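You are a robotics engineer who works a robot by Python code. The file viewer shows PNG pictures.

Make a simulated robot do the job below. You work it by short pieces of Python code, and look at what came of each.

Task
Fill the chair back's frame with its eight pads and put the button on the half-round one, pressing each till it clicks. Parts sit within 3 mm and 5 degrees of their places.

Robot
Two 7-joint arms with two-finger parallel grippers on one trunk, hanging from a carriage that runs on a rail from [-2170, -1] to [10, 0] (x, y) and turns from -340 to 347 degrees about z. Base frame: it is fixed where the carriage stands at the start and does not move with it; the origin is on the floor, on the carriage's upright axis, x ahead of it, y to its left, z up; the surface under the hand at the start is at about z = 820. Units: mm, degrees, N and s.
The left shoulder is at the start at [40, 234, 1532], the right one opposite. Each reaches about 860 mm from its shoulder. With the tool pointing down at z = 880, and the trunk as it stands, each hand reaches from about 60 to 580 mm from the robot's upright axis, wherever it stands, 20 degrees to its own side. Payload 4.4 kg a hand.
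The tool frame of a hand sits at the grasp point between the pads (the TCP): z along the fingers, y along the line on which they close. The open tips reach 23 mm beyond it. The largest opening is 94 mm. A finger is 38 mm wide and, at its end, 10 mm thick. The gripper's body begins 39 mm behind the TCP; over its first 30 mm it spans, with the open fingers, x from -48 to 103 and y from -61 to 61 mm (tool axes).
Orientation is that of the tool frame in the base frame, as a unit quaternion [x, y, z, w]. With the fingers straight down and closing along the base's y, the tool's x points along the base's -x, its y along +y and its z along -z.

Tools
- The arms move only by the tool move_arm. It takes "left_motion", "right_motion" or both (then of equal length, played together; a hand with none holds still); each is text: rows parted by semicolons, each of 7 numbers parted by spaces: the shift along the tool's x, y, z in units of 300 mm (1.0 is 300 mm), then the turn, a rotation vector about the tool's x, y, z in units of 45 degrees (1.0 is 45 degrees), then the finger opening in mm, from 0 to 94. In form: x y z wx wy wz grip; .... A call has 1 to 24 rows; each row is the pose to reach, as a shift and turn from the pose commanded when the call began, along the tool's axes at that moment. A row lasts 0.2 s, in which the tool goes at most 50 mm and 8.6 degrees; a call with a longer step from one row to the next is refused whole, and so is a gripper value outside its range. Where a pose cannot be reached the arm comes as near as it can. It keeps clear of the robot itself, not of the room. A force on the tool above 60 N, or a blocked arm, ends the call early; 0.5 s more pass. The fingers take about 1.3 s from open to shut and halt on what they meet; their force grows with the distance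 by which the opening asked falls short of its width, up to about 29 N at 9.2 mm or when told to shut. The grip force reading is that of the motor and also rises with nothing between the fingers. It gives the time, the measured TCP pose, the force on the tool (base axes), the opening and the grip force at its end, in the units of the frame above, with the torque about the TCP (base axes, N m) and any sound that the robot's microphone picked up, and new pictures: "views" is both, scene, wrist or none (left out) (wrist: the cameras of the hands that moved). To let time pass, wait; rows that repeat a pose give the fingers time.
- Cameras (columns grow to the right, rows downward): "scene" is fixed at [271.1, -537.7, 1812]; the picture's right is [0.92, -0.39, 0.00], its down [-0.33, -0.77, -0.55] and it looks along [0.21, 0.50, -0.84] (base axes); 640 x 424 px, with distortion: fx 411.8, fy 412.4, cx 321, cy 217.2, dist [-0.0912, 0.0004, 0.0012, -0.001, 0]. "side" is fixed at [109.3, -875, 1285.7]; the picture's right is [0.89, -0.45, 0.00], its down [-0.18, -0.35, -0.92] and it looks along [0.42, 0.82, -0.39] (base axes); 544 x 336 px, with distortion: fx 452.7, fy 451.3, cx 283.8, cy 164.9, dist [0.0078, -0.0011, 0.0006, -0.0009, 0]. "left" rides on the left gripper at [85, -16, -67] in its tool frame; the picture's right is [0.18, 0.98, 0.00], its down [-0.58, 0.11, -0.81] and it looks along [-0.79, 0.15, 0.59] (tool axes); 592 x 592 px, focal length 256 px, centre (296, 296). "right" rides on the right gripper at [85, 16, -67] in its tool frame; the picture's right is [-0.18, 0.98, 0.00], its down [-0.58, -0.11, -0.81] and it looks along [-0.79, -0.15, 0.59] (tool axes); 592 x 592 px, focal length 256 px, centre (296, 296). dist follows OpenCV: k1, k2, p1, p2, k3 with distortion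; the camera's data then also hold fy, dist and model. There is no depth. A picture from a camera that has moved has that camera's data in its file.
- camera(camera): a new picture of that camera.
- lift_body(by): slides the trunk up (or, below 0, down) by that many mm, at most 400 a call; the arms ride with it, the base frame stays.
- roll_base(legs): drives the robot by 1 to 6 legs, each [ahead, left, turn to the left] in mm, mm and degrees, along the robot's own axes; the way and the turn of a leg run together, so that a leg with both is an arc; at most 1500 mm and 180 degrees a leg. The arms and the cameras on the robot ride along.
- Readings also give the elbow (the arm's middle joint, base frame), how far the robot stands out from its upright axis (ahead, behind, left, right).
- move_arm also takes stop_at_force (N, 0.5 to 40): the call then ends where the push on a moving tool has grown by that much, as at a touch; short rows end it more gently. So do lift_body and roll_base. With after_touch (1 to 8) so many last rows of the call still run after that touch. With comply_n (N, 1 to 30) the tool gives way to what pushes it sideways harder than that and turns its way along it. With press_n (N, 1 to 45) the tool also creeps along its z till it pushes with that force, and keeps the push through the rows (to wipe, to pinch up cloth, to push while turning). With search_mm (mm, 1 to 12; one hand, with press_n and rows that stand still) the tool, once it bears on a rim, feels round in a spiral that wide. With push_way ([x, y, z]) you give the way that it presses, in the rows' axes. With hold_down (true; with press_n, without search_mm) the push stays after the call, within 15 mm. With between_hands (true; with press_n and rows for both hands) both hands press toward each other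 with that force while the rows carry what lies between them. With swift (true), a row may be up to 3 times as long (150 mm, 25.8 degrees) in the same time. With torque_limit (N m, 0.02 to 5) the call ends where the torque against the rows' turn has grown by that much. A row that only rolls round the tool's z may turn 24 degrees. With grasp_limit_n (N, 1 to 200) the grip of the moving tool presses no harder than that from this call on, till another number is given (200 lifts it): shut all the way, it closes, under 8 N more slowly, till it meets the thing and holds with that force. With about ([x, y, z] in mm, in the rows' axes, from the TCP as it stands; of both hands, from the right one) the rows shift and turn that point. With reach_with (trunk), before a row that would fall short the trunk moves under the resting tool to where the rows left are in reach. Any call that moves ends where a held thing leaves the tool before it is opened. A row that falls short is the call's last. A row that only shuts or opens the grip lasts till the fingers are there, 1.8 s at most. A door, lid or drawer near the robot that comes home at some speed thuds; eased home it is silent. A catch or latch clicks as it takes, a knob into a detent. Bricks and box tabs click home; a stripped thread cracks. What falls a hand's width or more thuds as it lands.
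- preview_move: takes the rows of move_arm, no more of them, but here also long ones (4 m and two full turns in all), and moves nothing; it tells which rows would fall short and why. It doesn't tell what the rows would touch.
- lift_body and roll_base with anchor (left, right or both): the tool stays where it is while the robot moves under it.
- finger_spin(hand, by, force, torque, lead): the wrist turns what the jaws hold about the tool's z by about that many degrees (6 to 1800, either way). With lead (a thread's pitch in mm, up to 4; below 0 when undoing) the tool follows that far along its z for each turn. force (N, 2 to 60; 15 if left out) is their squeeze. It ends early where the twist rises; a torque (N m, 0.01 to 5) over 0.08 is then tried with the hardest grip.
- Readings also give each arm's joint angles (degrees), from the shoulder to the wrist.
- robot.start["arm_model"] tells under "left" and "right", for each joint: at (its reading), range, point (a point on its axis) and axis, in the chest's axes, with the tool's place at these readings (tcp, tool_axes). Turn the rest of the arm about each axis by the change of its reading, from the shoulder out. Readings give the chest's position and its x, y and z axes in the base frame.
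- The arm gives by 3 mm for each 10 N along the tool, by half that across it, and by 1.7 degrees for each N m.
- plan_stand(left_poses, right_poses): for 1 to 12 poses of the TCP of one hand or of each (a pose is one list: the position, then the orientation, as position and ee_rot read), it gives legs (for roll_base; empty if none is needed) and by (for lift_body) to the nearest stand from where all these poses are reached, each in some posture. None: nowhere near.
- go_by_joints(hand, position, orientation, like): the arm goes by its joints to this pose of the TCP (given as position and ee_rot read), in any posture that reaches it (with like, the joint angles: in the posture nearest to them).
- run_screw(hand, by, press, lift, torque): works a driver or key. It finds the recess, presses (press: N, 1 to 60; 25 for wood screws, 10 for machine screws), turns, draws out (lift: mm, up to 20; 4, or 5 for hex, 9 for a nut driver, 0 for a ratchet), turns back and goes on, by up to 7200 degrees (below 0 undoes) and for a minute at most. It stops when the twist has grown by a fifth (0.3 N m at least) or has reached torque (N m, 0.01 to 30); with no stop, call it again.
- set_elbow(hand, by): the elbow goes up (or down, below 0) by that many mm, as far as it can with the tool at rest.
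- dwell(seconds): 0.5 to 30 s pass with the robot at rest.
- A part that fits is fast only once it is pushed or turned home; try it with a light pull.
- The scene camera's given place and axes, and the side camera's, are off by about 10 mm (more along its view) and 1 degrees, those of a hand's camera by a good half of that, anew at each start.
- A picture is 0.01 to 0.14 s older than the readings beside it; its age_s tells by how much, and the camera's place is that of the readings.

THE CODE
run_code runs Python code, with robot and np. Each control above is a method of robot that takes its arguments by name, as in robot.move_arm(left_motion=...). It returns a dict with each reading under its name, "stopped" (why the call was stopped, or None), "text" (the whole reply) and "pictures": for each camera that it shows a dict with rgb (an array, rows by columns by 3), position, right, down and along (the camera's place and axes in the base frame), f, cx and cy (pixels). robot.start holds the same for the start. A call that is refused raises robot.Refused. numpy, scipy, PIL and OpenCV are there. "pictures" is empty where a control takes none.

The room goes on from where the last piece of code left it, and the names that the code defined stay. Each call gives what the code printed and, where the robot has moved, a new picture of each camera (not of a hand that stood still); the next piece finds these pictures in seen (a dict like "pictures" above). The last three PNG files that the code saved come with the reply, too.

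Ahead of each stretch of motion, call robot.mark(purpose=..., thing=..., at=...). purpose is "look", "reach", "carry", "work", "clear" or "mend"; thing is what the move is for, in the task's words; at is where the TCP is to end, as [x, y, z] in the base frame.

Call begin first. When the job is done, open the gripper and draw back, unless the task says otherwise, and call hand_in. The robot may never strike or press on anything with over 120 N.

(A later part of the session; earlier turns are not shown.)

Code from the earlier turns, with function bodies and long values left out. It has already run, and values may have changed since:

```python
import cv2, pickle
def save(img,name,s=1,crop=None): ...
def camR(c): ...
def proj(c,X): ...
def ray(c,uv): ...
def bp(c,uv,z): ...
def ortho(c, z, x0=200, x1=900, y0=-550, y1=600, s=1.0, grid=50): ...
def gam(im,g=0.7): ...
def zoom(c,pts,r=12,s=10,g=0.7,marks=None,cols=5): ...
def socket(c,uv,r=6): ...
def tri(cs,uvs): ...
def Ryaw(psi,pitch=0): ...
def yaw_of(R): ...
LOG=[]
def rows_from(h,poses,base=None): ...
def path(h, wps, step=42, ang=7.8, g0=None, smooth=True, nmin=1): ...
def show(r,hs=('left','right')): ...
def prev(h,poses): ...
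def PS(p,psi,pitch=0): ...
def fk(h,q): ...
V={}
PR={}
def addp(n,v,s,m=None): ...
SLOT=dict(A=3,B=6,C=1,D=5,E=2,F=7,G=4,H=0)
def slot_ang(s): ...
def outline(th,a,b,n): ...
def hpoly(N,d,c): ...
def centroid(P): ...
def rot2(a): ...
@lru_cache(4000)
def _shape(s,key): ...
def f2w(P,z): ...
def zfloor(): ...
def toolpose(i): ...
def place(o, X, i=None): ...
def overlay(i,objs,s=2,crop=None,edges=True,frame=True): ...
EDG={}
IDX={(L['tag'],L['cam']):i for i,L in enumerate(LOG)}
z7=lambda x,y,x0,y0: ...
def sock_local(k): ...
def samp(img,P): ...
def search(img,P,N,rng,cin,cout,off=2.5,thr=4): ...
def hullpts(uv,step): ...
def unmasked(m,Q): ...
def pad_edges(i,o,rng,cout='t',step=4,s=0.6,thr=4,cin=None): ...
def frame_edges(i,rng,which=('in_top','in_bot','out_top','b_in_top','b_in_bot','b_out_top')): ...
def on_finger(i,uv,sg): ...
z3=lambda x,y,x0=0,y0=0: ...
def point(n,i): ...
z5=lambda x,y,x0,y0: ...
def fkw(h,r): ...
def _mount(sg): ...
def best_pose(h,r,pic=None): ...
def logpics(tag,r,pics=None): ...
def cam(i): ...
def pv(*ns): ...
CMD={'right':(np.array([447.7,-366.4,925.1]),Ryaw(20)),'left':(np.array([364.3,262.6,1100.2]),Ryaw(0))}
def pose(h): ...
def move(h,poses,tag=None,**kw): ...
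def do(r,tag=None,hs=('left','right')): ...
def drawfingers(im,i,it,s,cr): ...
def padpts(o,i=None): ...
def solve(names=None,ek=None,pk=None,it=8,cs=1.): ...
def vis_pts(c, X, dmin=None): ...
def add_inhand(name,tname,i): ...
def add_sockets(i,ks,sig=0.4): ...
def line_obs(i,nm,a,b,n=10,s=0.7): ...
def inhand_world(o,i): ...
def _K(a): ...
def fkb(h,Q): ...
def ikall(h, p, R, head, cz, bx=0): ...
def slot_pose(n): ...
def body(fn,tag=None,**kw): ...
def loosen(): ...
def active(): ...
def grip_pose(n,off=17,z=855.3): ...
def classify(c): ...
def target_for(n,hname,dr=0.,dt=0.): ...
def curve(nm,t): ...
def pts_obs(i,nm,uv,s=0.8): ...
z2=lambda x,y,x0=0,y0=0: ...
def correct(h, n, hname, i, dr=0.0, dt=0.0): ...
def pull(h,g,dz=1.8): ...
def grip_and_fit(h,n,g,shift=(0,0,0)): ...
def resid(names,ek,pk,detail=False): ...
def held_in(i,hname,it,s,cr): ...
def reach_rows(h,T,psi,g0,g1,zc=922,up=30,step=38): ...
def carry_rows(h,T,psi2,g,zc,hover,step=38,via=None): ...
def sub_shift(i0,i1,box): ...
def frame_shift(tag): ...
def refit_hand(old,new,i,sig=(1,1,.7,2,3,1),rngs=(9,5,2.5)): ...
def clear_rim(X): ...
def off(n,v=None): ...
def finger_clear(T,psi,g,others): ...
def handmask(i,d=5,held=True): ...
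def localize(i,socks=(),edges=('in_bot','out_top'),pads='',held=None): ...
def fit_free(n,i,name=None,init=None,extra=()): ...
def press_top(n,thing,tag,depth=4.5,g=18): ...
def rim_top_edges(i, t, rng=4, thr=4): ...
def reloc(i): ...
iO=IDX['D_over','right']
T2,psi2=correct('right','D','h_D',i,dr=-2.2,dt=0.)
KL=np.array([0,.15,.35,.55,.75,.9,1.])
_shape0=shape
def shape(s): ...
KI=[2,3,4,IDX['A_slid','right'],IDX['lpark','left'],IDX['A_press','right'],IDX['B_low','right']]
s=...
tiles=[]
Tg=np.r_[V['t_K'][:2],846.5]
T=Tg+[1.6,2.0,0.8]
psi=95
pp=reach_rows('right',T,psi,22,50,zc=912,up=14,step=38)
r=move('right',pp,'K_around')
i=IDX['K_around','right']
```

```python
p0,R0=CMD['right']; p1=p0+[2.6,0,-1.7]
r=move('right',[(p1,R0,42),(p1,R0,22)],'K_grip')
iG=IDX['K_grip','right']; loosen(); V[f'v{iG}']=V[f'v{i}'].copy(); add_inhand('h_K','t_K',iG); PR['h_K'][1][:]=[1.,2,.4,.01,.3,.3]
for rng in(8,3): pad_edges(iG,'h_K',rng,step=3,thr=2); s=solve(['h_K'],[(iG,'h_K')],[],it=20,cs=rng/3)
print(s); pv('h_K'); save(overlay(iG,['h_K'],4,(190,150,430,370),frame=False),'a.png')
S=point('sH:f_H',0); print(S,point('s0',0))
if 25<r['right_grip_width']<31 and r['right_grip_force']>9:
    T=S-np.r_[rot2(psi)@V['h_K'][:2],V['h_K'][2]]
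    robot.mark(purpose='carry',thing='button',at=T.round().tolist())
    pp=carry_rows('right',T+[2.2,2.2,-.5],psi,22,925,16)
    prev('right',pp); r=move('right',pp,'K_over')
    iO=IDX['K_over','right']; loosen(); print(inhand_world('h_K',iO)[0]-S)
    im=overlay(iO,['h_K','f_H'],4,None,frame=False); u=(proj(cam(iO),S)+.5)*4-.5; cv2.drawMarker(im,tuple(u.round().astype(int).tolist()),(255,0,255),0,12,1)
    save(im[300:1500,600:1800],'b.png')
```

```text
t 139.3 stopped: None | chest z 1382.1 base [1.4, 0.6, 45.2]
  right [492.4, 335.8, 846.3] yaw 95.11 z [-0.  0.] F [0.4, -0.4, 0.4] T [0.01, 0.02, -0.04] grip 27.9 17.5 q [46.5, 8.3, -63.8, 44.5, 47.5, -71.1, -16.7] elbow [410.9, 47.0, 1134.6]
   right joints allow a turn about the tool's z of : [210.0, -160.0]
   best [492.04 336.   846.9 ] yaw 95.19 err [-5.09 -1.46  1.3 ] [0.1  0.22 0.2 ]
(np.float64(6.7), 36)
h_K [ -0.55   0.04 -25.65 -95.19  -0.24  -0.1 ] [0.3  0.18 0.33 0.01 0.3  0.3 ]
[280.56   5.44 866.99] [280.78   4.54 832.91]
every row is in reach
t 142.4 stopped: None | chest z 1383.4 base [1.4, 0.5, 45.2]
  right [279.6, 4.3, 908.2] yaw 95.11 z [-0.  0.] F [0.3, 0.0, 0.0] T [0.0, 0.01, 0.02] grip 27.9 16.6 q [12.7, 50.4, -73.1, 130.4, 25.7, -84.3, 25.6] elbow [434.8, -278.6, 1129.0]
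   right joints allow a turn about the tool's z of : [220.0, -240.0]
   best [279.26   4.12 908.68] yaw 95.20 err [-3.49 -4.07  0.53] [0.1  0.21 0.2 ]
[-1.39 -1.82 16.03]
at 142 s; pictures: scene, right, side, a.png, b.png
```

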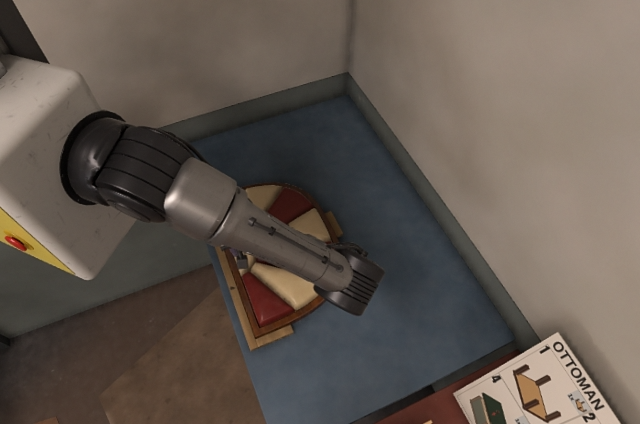

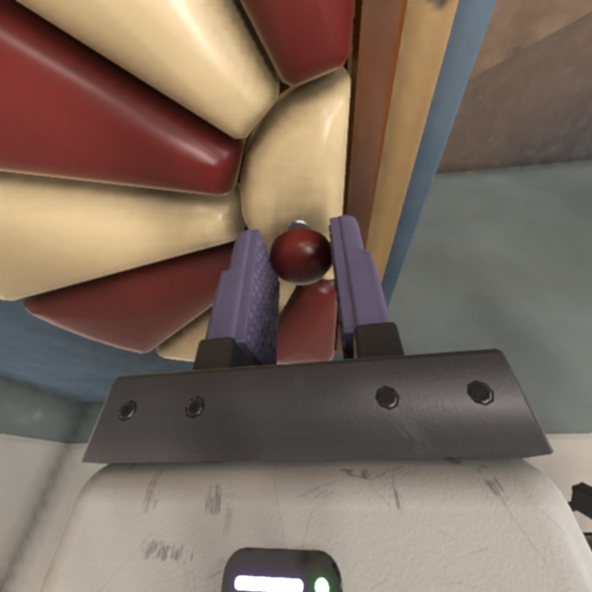

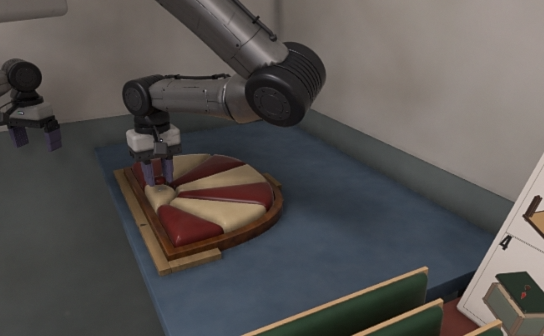

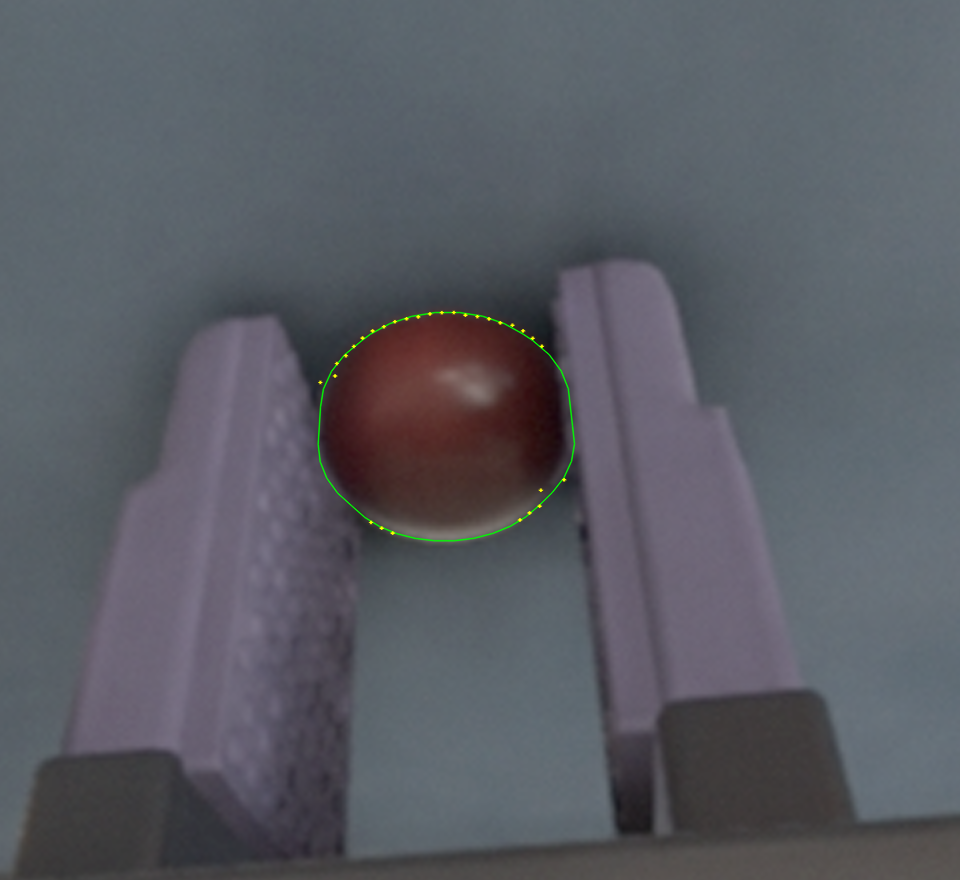

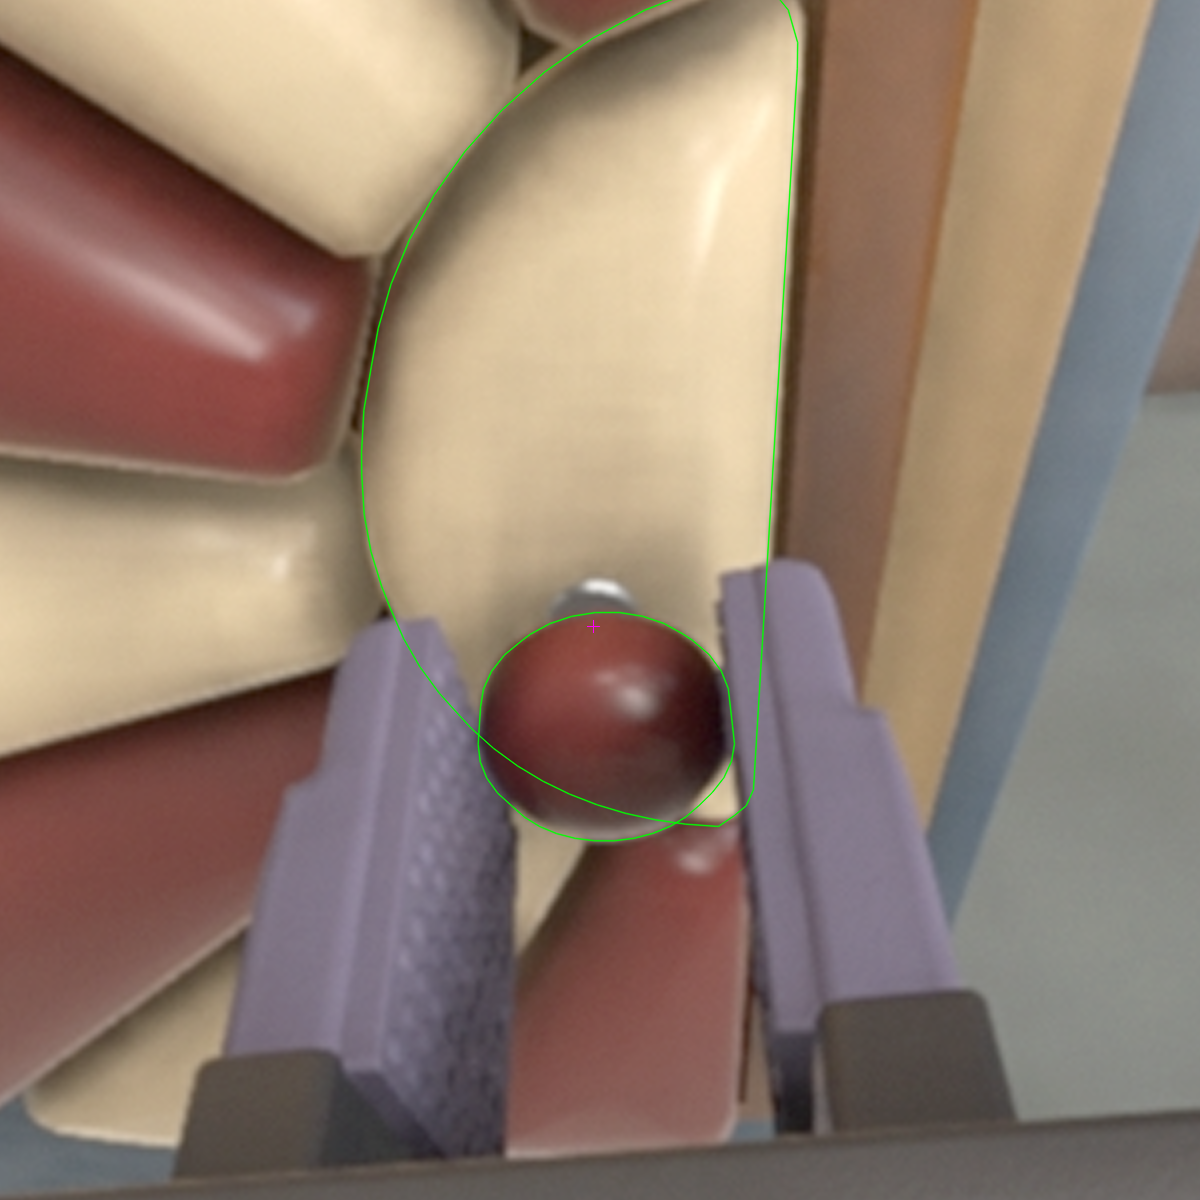

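```python
p0,R0=CMD['right']; T=p0+[1.1,0.6,-16.3]
r=move('right',[(T+[0,0,dz],R0,22) for dz in(8,3)],'K_low')
i=IDX['K_low','right']; e=inhand_world('h_K',i)[0]-[280.4,4.3,866.7]; print(e)
T=CMD['right'][0]-e*[.7,.7,1]
robot.mark(purpose='work',thing='button',at=[280,5,892])
r=move('right',[(T+[0,0,dz],R0,22) for dz in(1,-1.5,-3.5)],'K_press')
i=IDX['K_press','right']; print(inhand_world('h_K',i)[0])
save(overlay(i,['h_K','f_H'],4,(150,75,450,375),frame=False),'b.png')
```

```text
t 143.1 stopped: None | chest z 1383.4 base [1.4, 0.6, 45.2]
  right [280.7, 5.3, 894.3] yaw 95.27 z [-0.  0.] F [-0.5, -0.5, 0.1] T [-0.01, -0.02, 0.02] grip 27.9 16.5 q [12.3, 49.8, -73.3, 128.1, 25.2, -82.6, 24.9] elbow [430.9, -276.6, 1125.8]
   right joints allow a turn about the tool's z of : [220.0, -240.0]
   best [280.66   4.88 895.54] yaw 95.26 err [-3.2  -3.92  0.69] [0.1  0.23 0.26]
[0.16 0.07 3.19]
t 143.9 stopped: None | chest z 1383.6 base [1.4, 0.6, 45.2]
  right [279.4, 4.5, 893.9] yaw 95.11 z [-0. -0.] F [0.0, -3.8, 13.0] T [-0.09, -0.03, -0.02] grip 27.9 16.5 q [12.3, 49.6, -73.3, 127.8, 25.0, -82.6, 24.9] elbow [429.4, -275.8, 1124.7]
   right joints allow a turn about the tool's z of : [220.0, -240.0]
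   heard : snap
   best [280.07   4.75 894.57] yaw 95.16 err [-3.68 -3.99  6.41] [-0.01  0.16  0.16]
[280.     4.2  868.92]
at 144 s; pictures: scene, right, side, b.png
```

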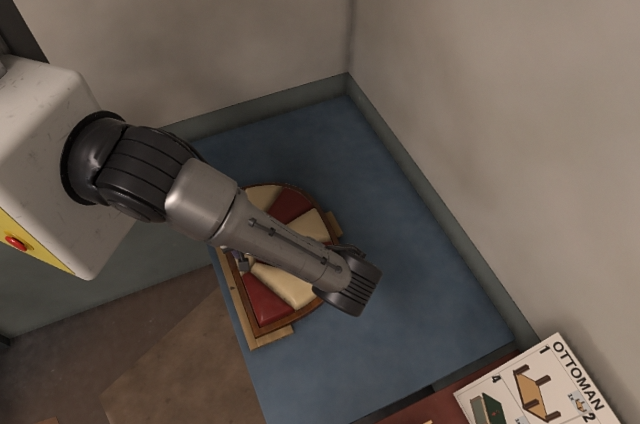

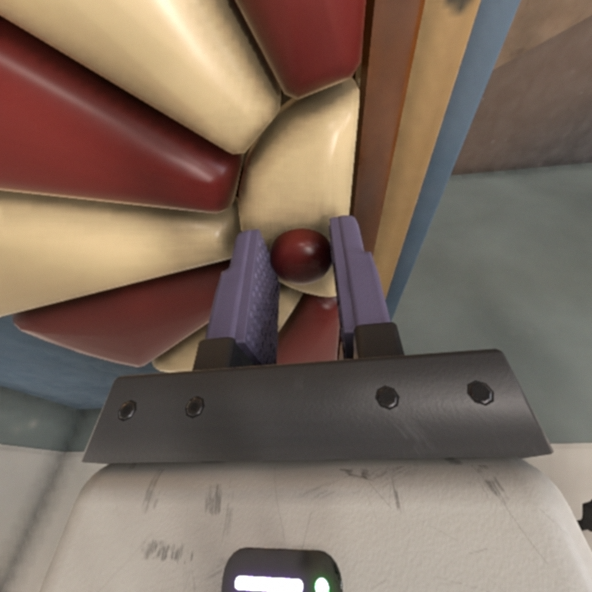

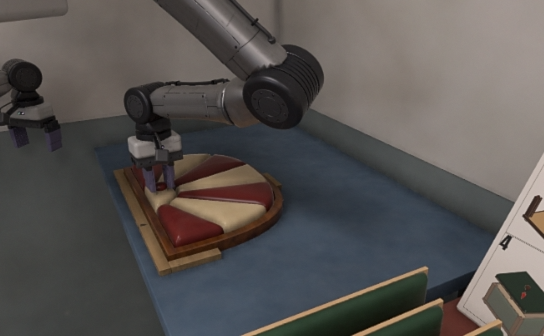

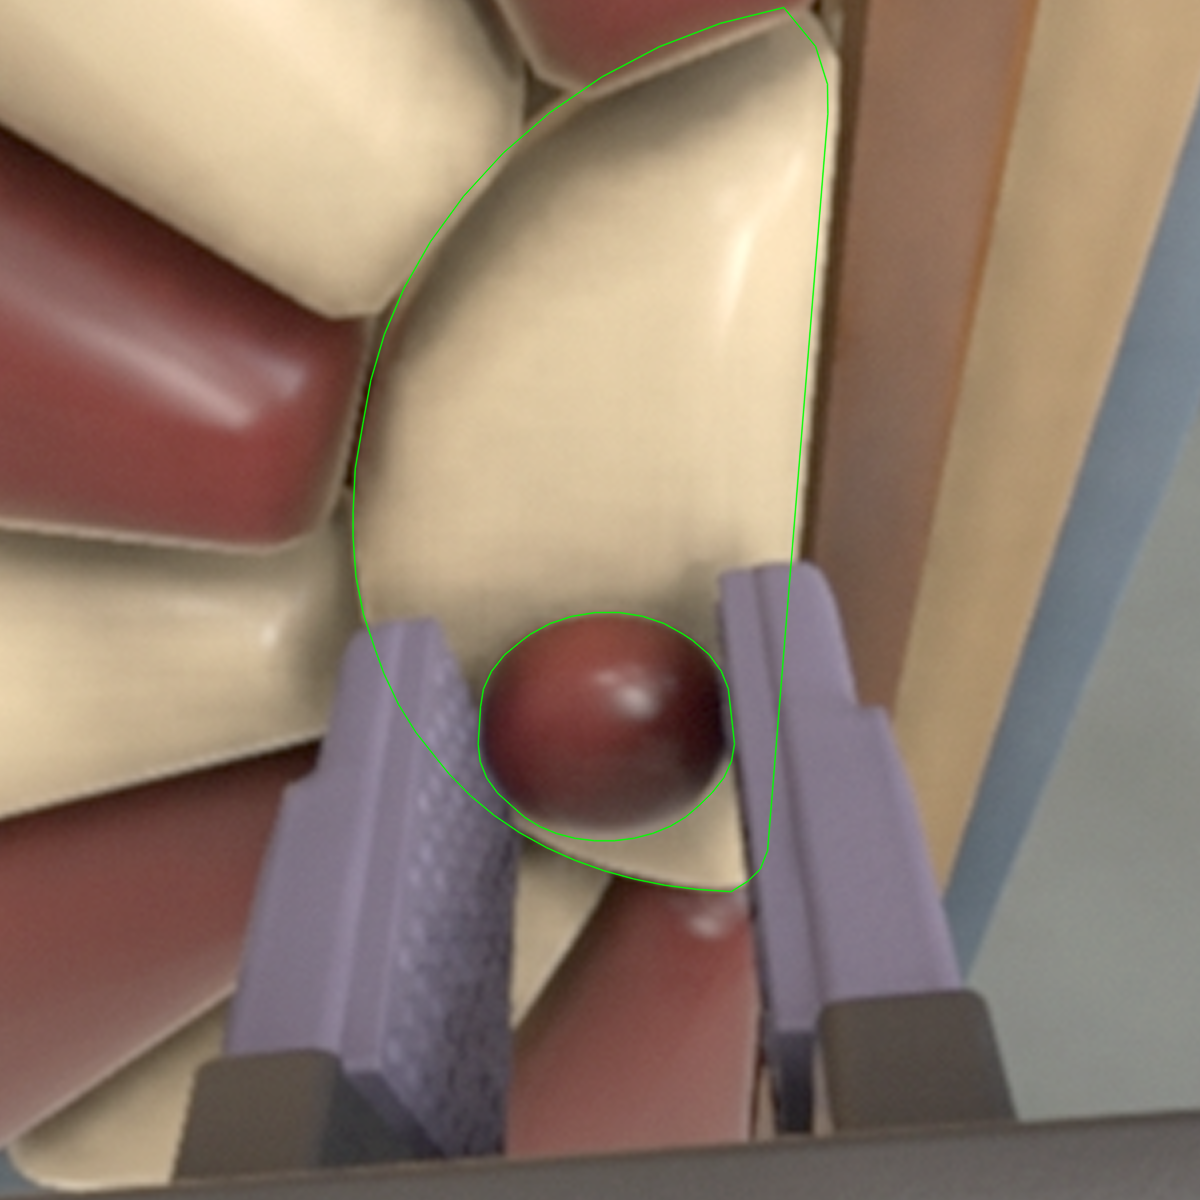

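```python
p0,R0=CMD['right']
r=move('right',[(np.r_[p0[:2],z],R0,22) for z in(892,894.2,895.6)])
```

```text
t 144.9 stopped: None | chest z 1383.4 base [1.4, 0.6, 45.2]
  right [279.3, 6.6, 895.8] yaw 95.11 z [-0. -0.] F [1.2, -0.3, -0.2] T [-0.06, 0.01, 0.01] grip 27.8 17.0 q [12.4, 49.7, -73.2, 128.3, 25.2, -83.1, 25.0] elbow [430.7, -280.1, 1127.8]
   right joints allow a turn about the tool's z of : [220.0, -240.0]
   heard : pop
   best [279.83   6.1  896.68] yaw 95.15 err [-3.91 -2.64  1.08] [-0.02  0.14  0.15]
at 145 s; pictures: scene, side
```

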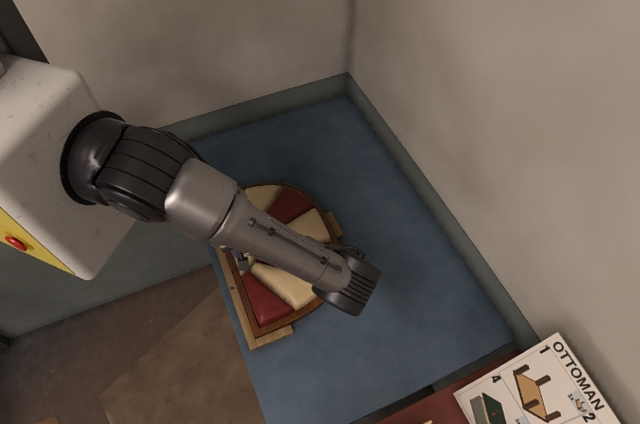

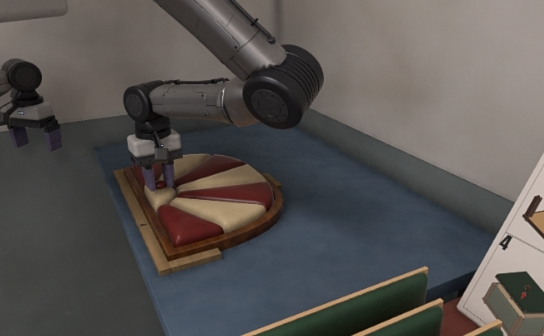

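```python
p0,R0=CMD['right']; xy=p0[:2].copy()
robot.mark(purpose='mend',thing='button',at=[280,5,894])
r=move('right',[(np.r_[xy,z],R0,22) for z in(903,912,916,910,902,896)],'K_low2')
e=inhand_world('h_K',IDX['K_low2','right'])[0]-[280.0,4.2,868.7]; print(e)
robot.mark(purpose='work',thing='button',at=[280,5,894])
r=move('right',[(np.r_[xy,z],R0,22) for z in(893.5,891,888.5)],'K_press2')
if 'snap' in str(r.get('heard')):
    r=move('right',[(np.r_[xy,z],R0,22) for z in(891.5,893.5,894.5,894.5)])
```

```text
t 146.3 stopped: None | chest z 1383.3 base [1.4, 0.6, 45.2]
  right [279.5, 6.7, 896.3] yaw 95.27 z [-0. -0.] F [0.1, -0.2, -0.6] T [0.0, -0.02, 0.02] grip 27.8 16.5 q [12.2, 49.7, -72.9, 128.4, 25.2, -83.1, 24.8] elbow [429.6, -279.3, 1124.8]
   right joints allow a turn about the tool's z of : [220.0, -240.0]
   best [279.97   6.1  897.47] yaw 95.27 err [-3.77 -2.65  1.47] [0.03 0.17 0.27]
[-0.1   1.36  3.12]
t 147.1 stopped: None | chest z 1383.6 base [1.4, 0.6, 45.2]
  right [280.7, 5.5, 894.6] yaw 95.11 z [-0.  0.] F [0.2, -1.2, 13.2] T [-0.09, 0.01, -0.02] grip 27.8 16.3 q [12.0, 49.6, -73.0, 127.7, 25.0, -82.5, 24.7] elbow [429.7, -278.9, 1127.4]
   right joints allow a turn about the tool's z of : [220.0, -240.0]
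   heard : snap
   best [280.39   5.19 894.64] yaw 95.18 err [-3.35 -3.55  6.14] [0.1  0.2  0.18]
t 148.0 stopped: None | chest z 1383.2 base [1.4, 0.6, 45.2]
  right [280.6, 5.4, 894.7] yaw 95.11 z [-0.  0.] F [1.1, 0.9, -6.4] T [0.04, -0.01, 0.0] grip 27.8 16.3 q [11.9, 49.7, -73.0, 127.8, 25.0, -82.5, 24.7] elbow [429.7, -278.9, 1127.4]
   right joints allow a turn about the tool's z of : [220.0, -240.0]
   best [280.25   4.92 894.27] yaw 95.14 err [-3.49 -3.83 -0.23] [0.07 0.22 0.15]
at 148 s; pictures: scene, right, side
```

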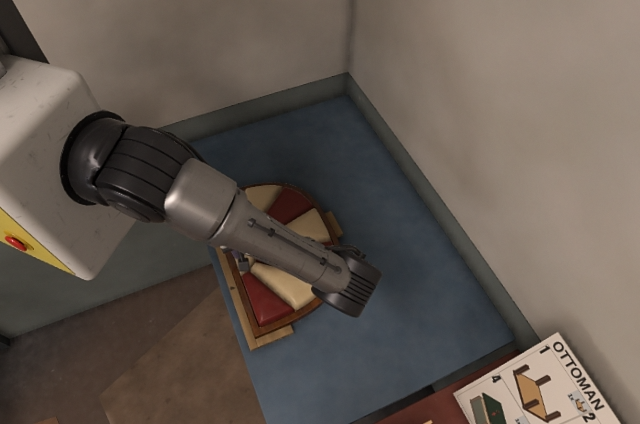

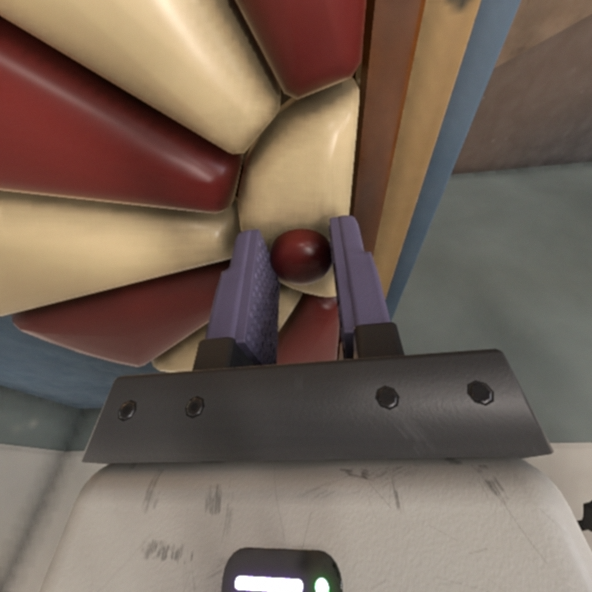

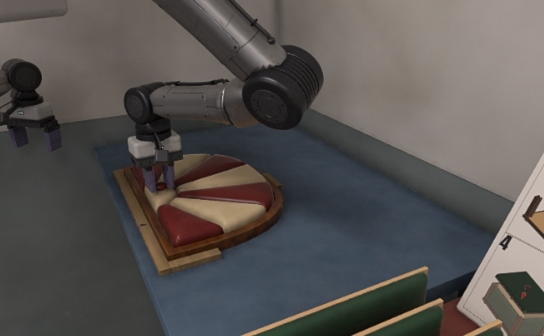

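```python
p0,R0=CMD['right']; Tp=np.array([420,270,980.])
robot.mark(purpose='clear',thing='button',at=Tp.tolist())
pp=[(p0+[0,0,-1.9],R0,22),(p0+[0,0,-1.9],R0,48)]+path('right',[(p0+[0,0,32],95,60),(p0+[15,28,62],95,80),(Tp,95,94)],g0=48,step=36)
prev('right',pp); r=move('right',pp,'end')
w=slot_pose('C'); addp('f_C',np.r_[w[:2]+rot2(w[2])@[-1.5,0],w[2]],[2,2,1])
FF=['f_'+n for n in 'HCEAGDBF']
save(overlay(IDX['end','scene'],FF,7,(195,170,355,350)),'a.png')
save(gam(LOG[IDX['end','side']]['pic']['rgb']),'b.png',7,(105,135,295,285))
frame_shift('end')
```

```text
every row is in reach
t 151.3 stopped: None | chest z 1383.3 base [1.4, 0.6, 45.2]
  right [415.9, 267.0, 981.9] yaw 95.43 z [-0.01  0.  ] F [0.3, 0.5, 0.6] T [0.01, -0.01, 0.0] grip 92.5 0.1 q [42.5, 25.4, -62.5, 95.2, 48.8, -94.9, 7.2] elbow [465.1, -53.6, 1134.3]
   right joints allow a turn about the tool's z of : [210.0, -190.0]
   best [415.72 267.61 982.41] yaw 95.36 err [-4.28 -2.39  2.41] [0.28 0.42 0.36]
end corner (0.996, array([-0.03, -0.02], dtype=float32));
at 151 s; pictures: scene, right, side, a.png, b.png
```

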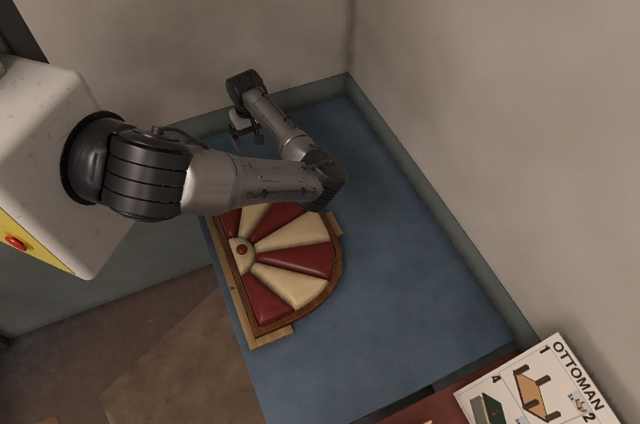

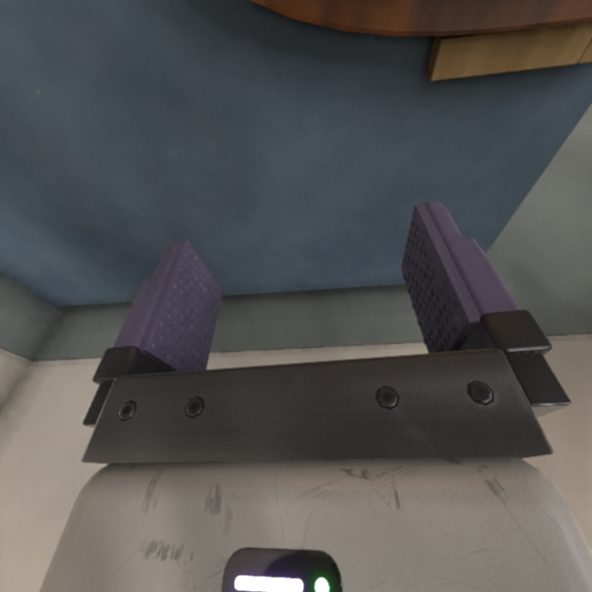

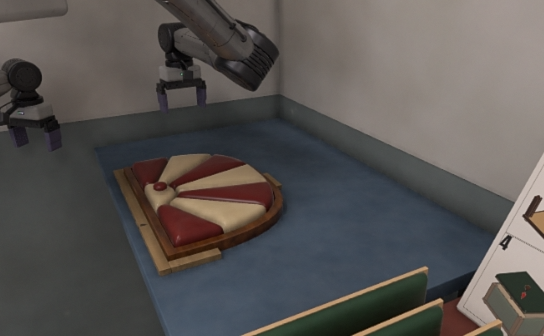

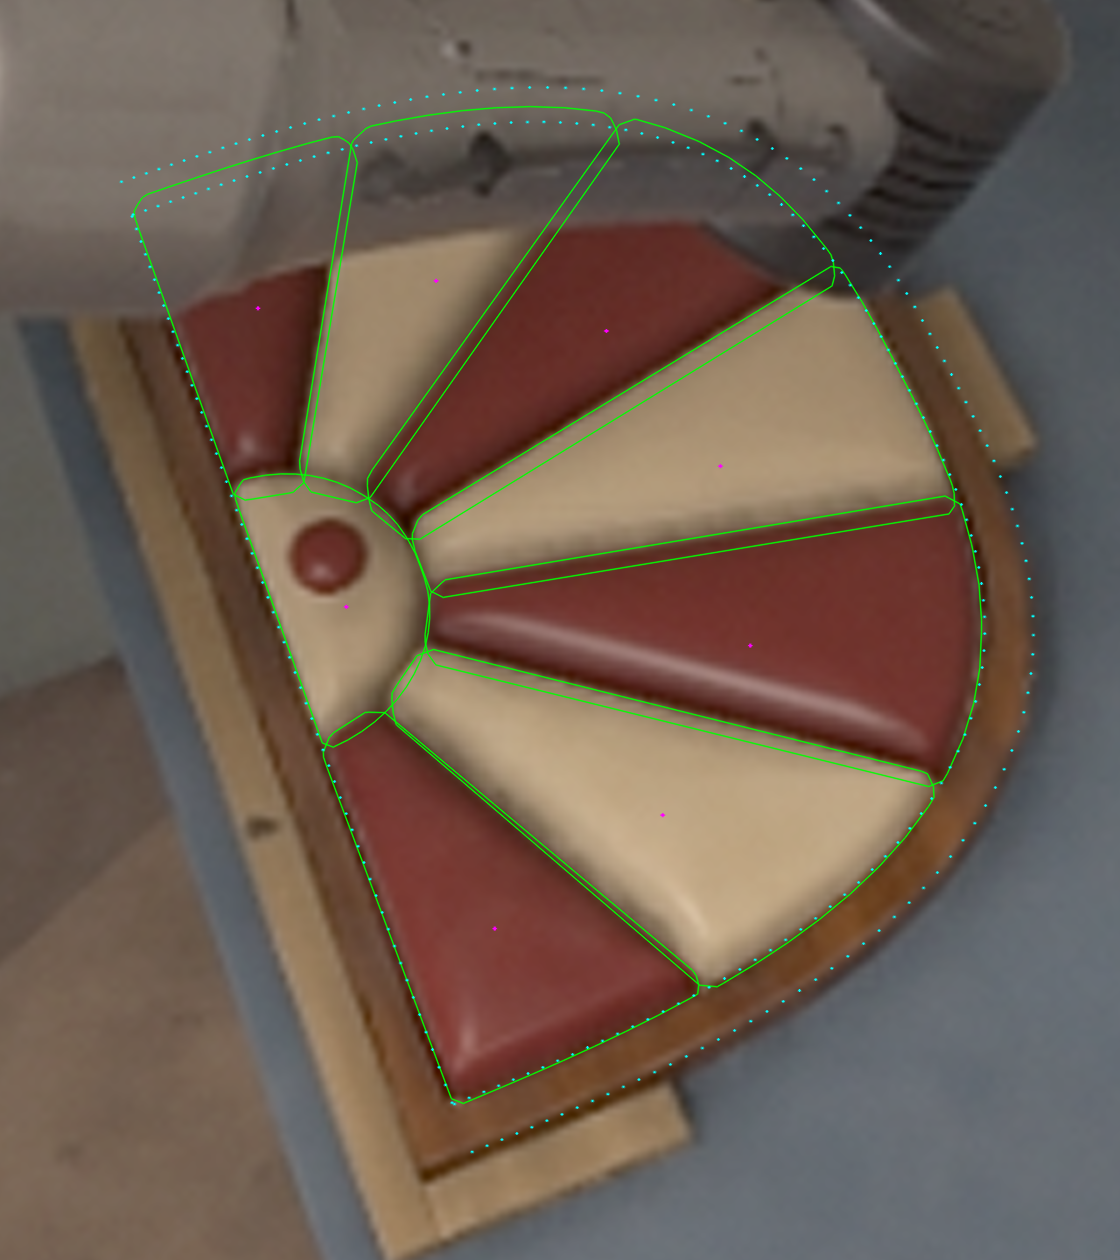

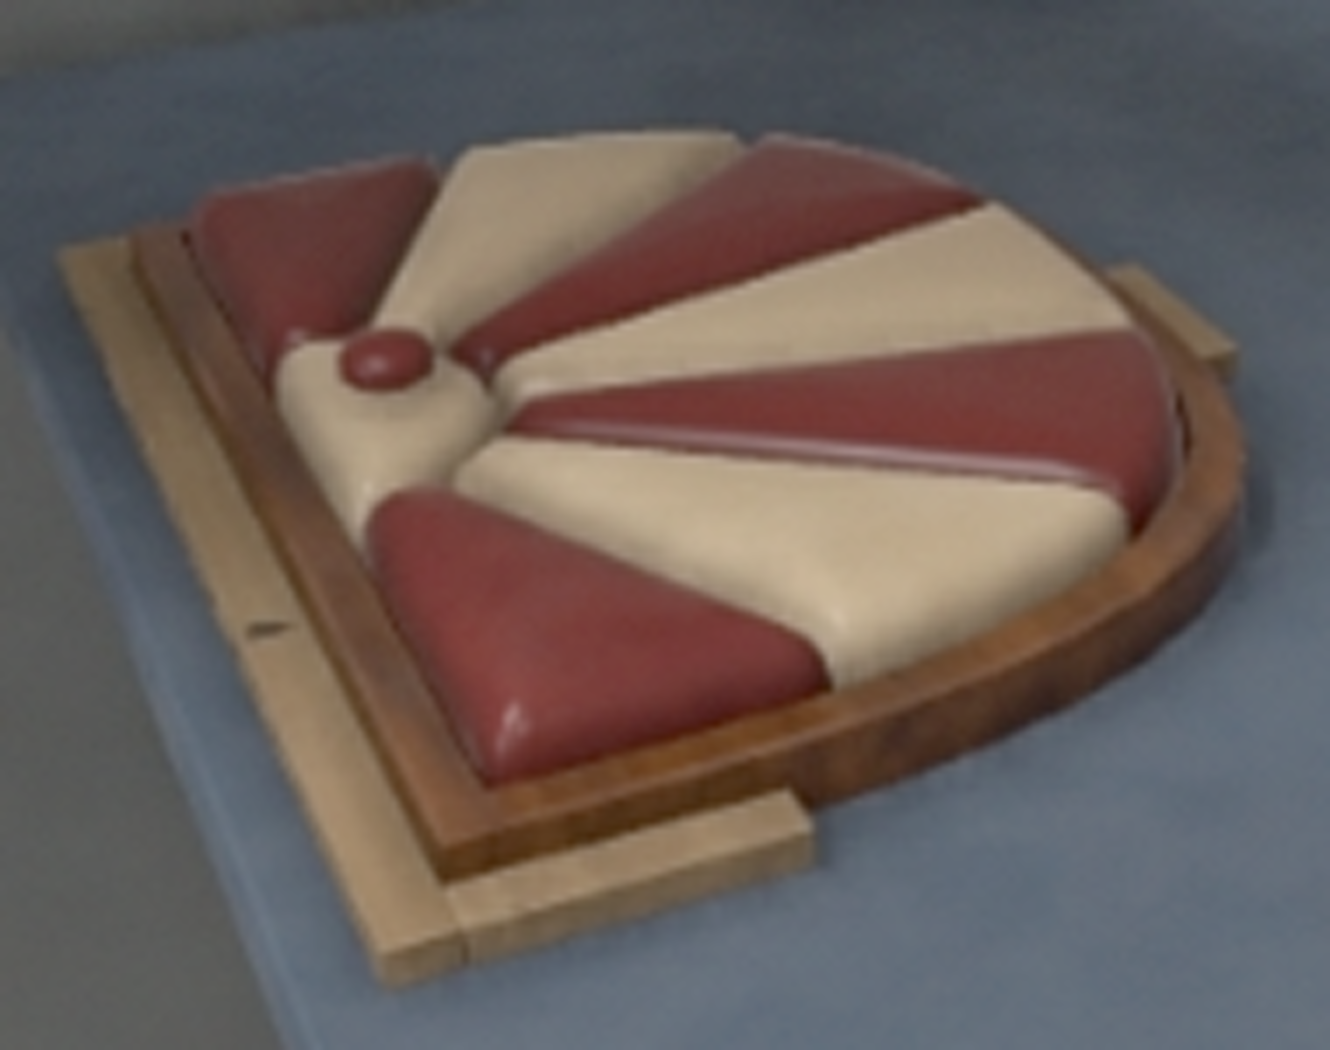

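Request:
hand_in()

```text
Handed in.
```

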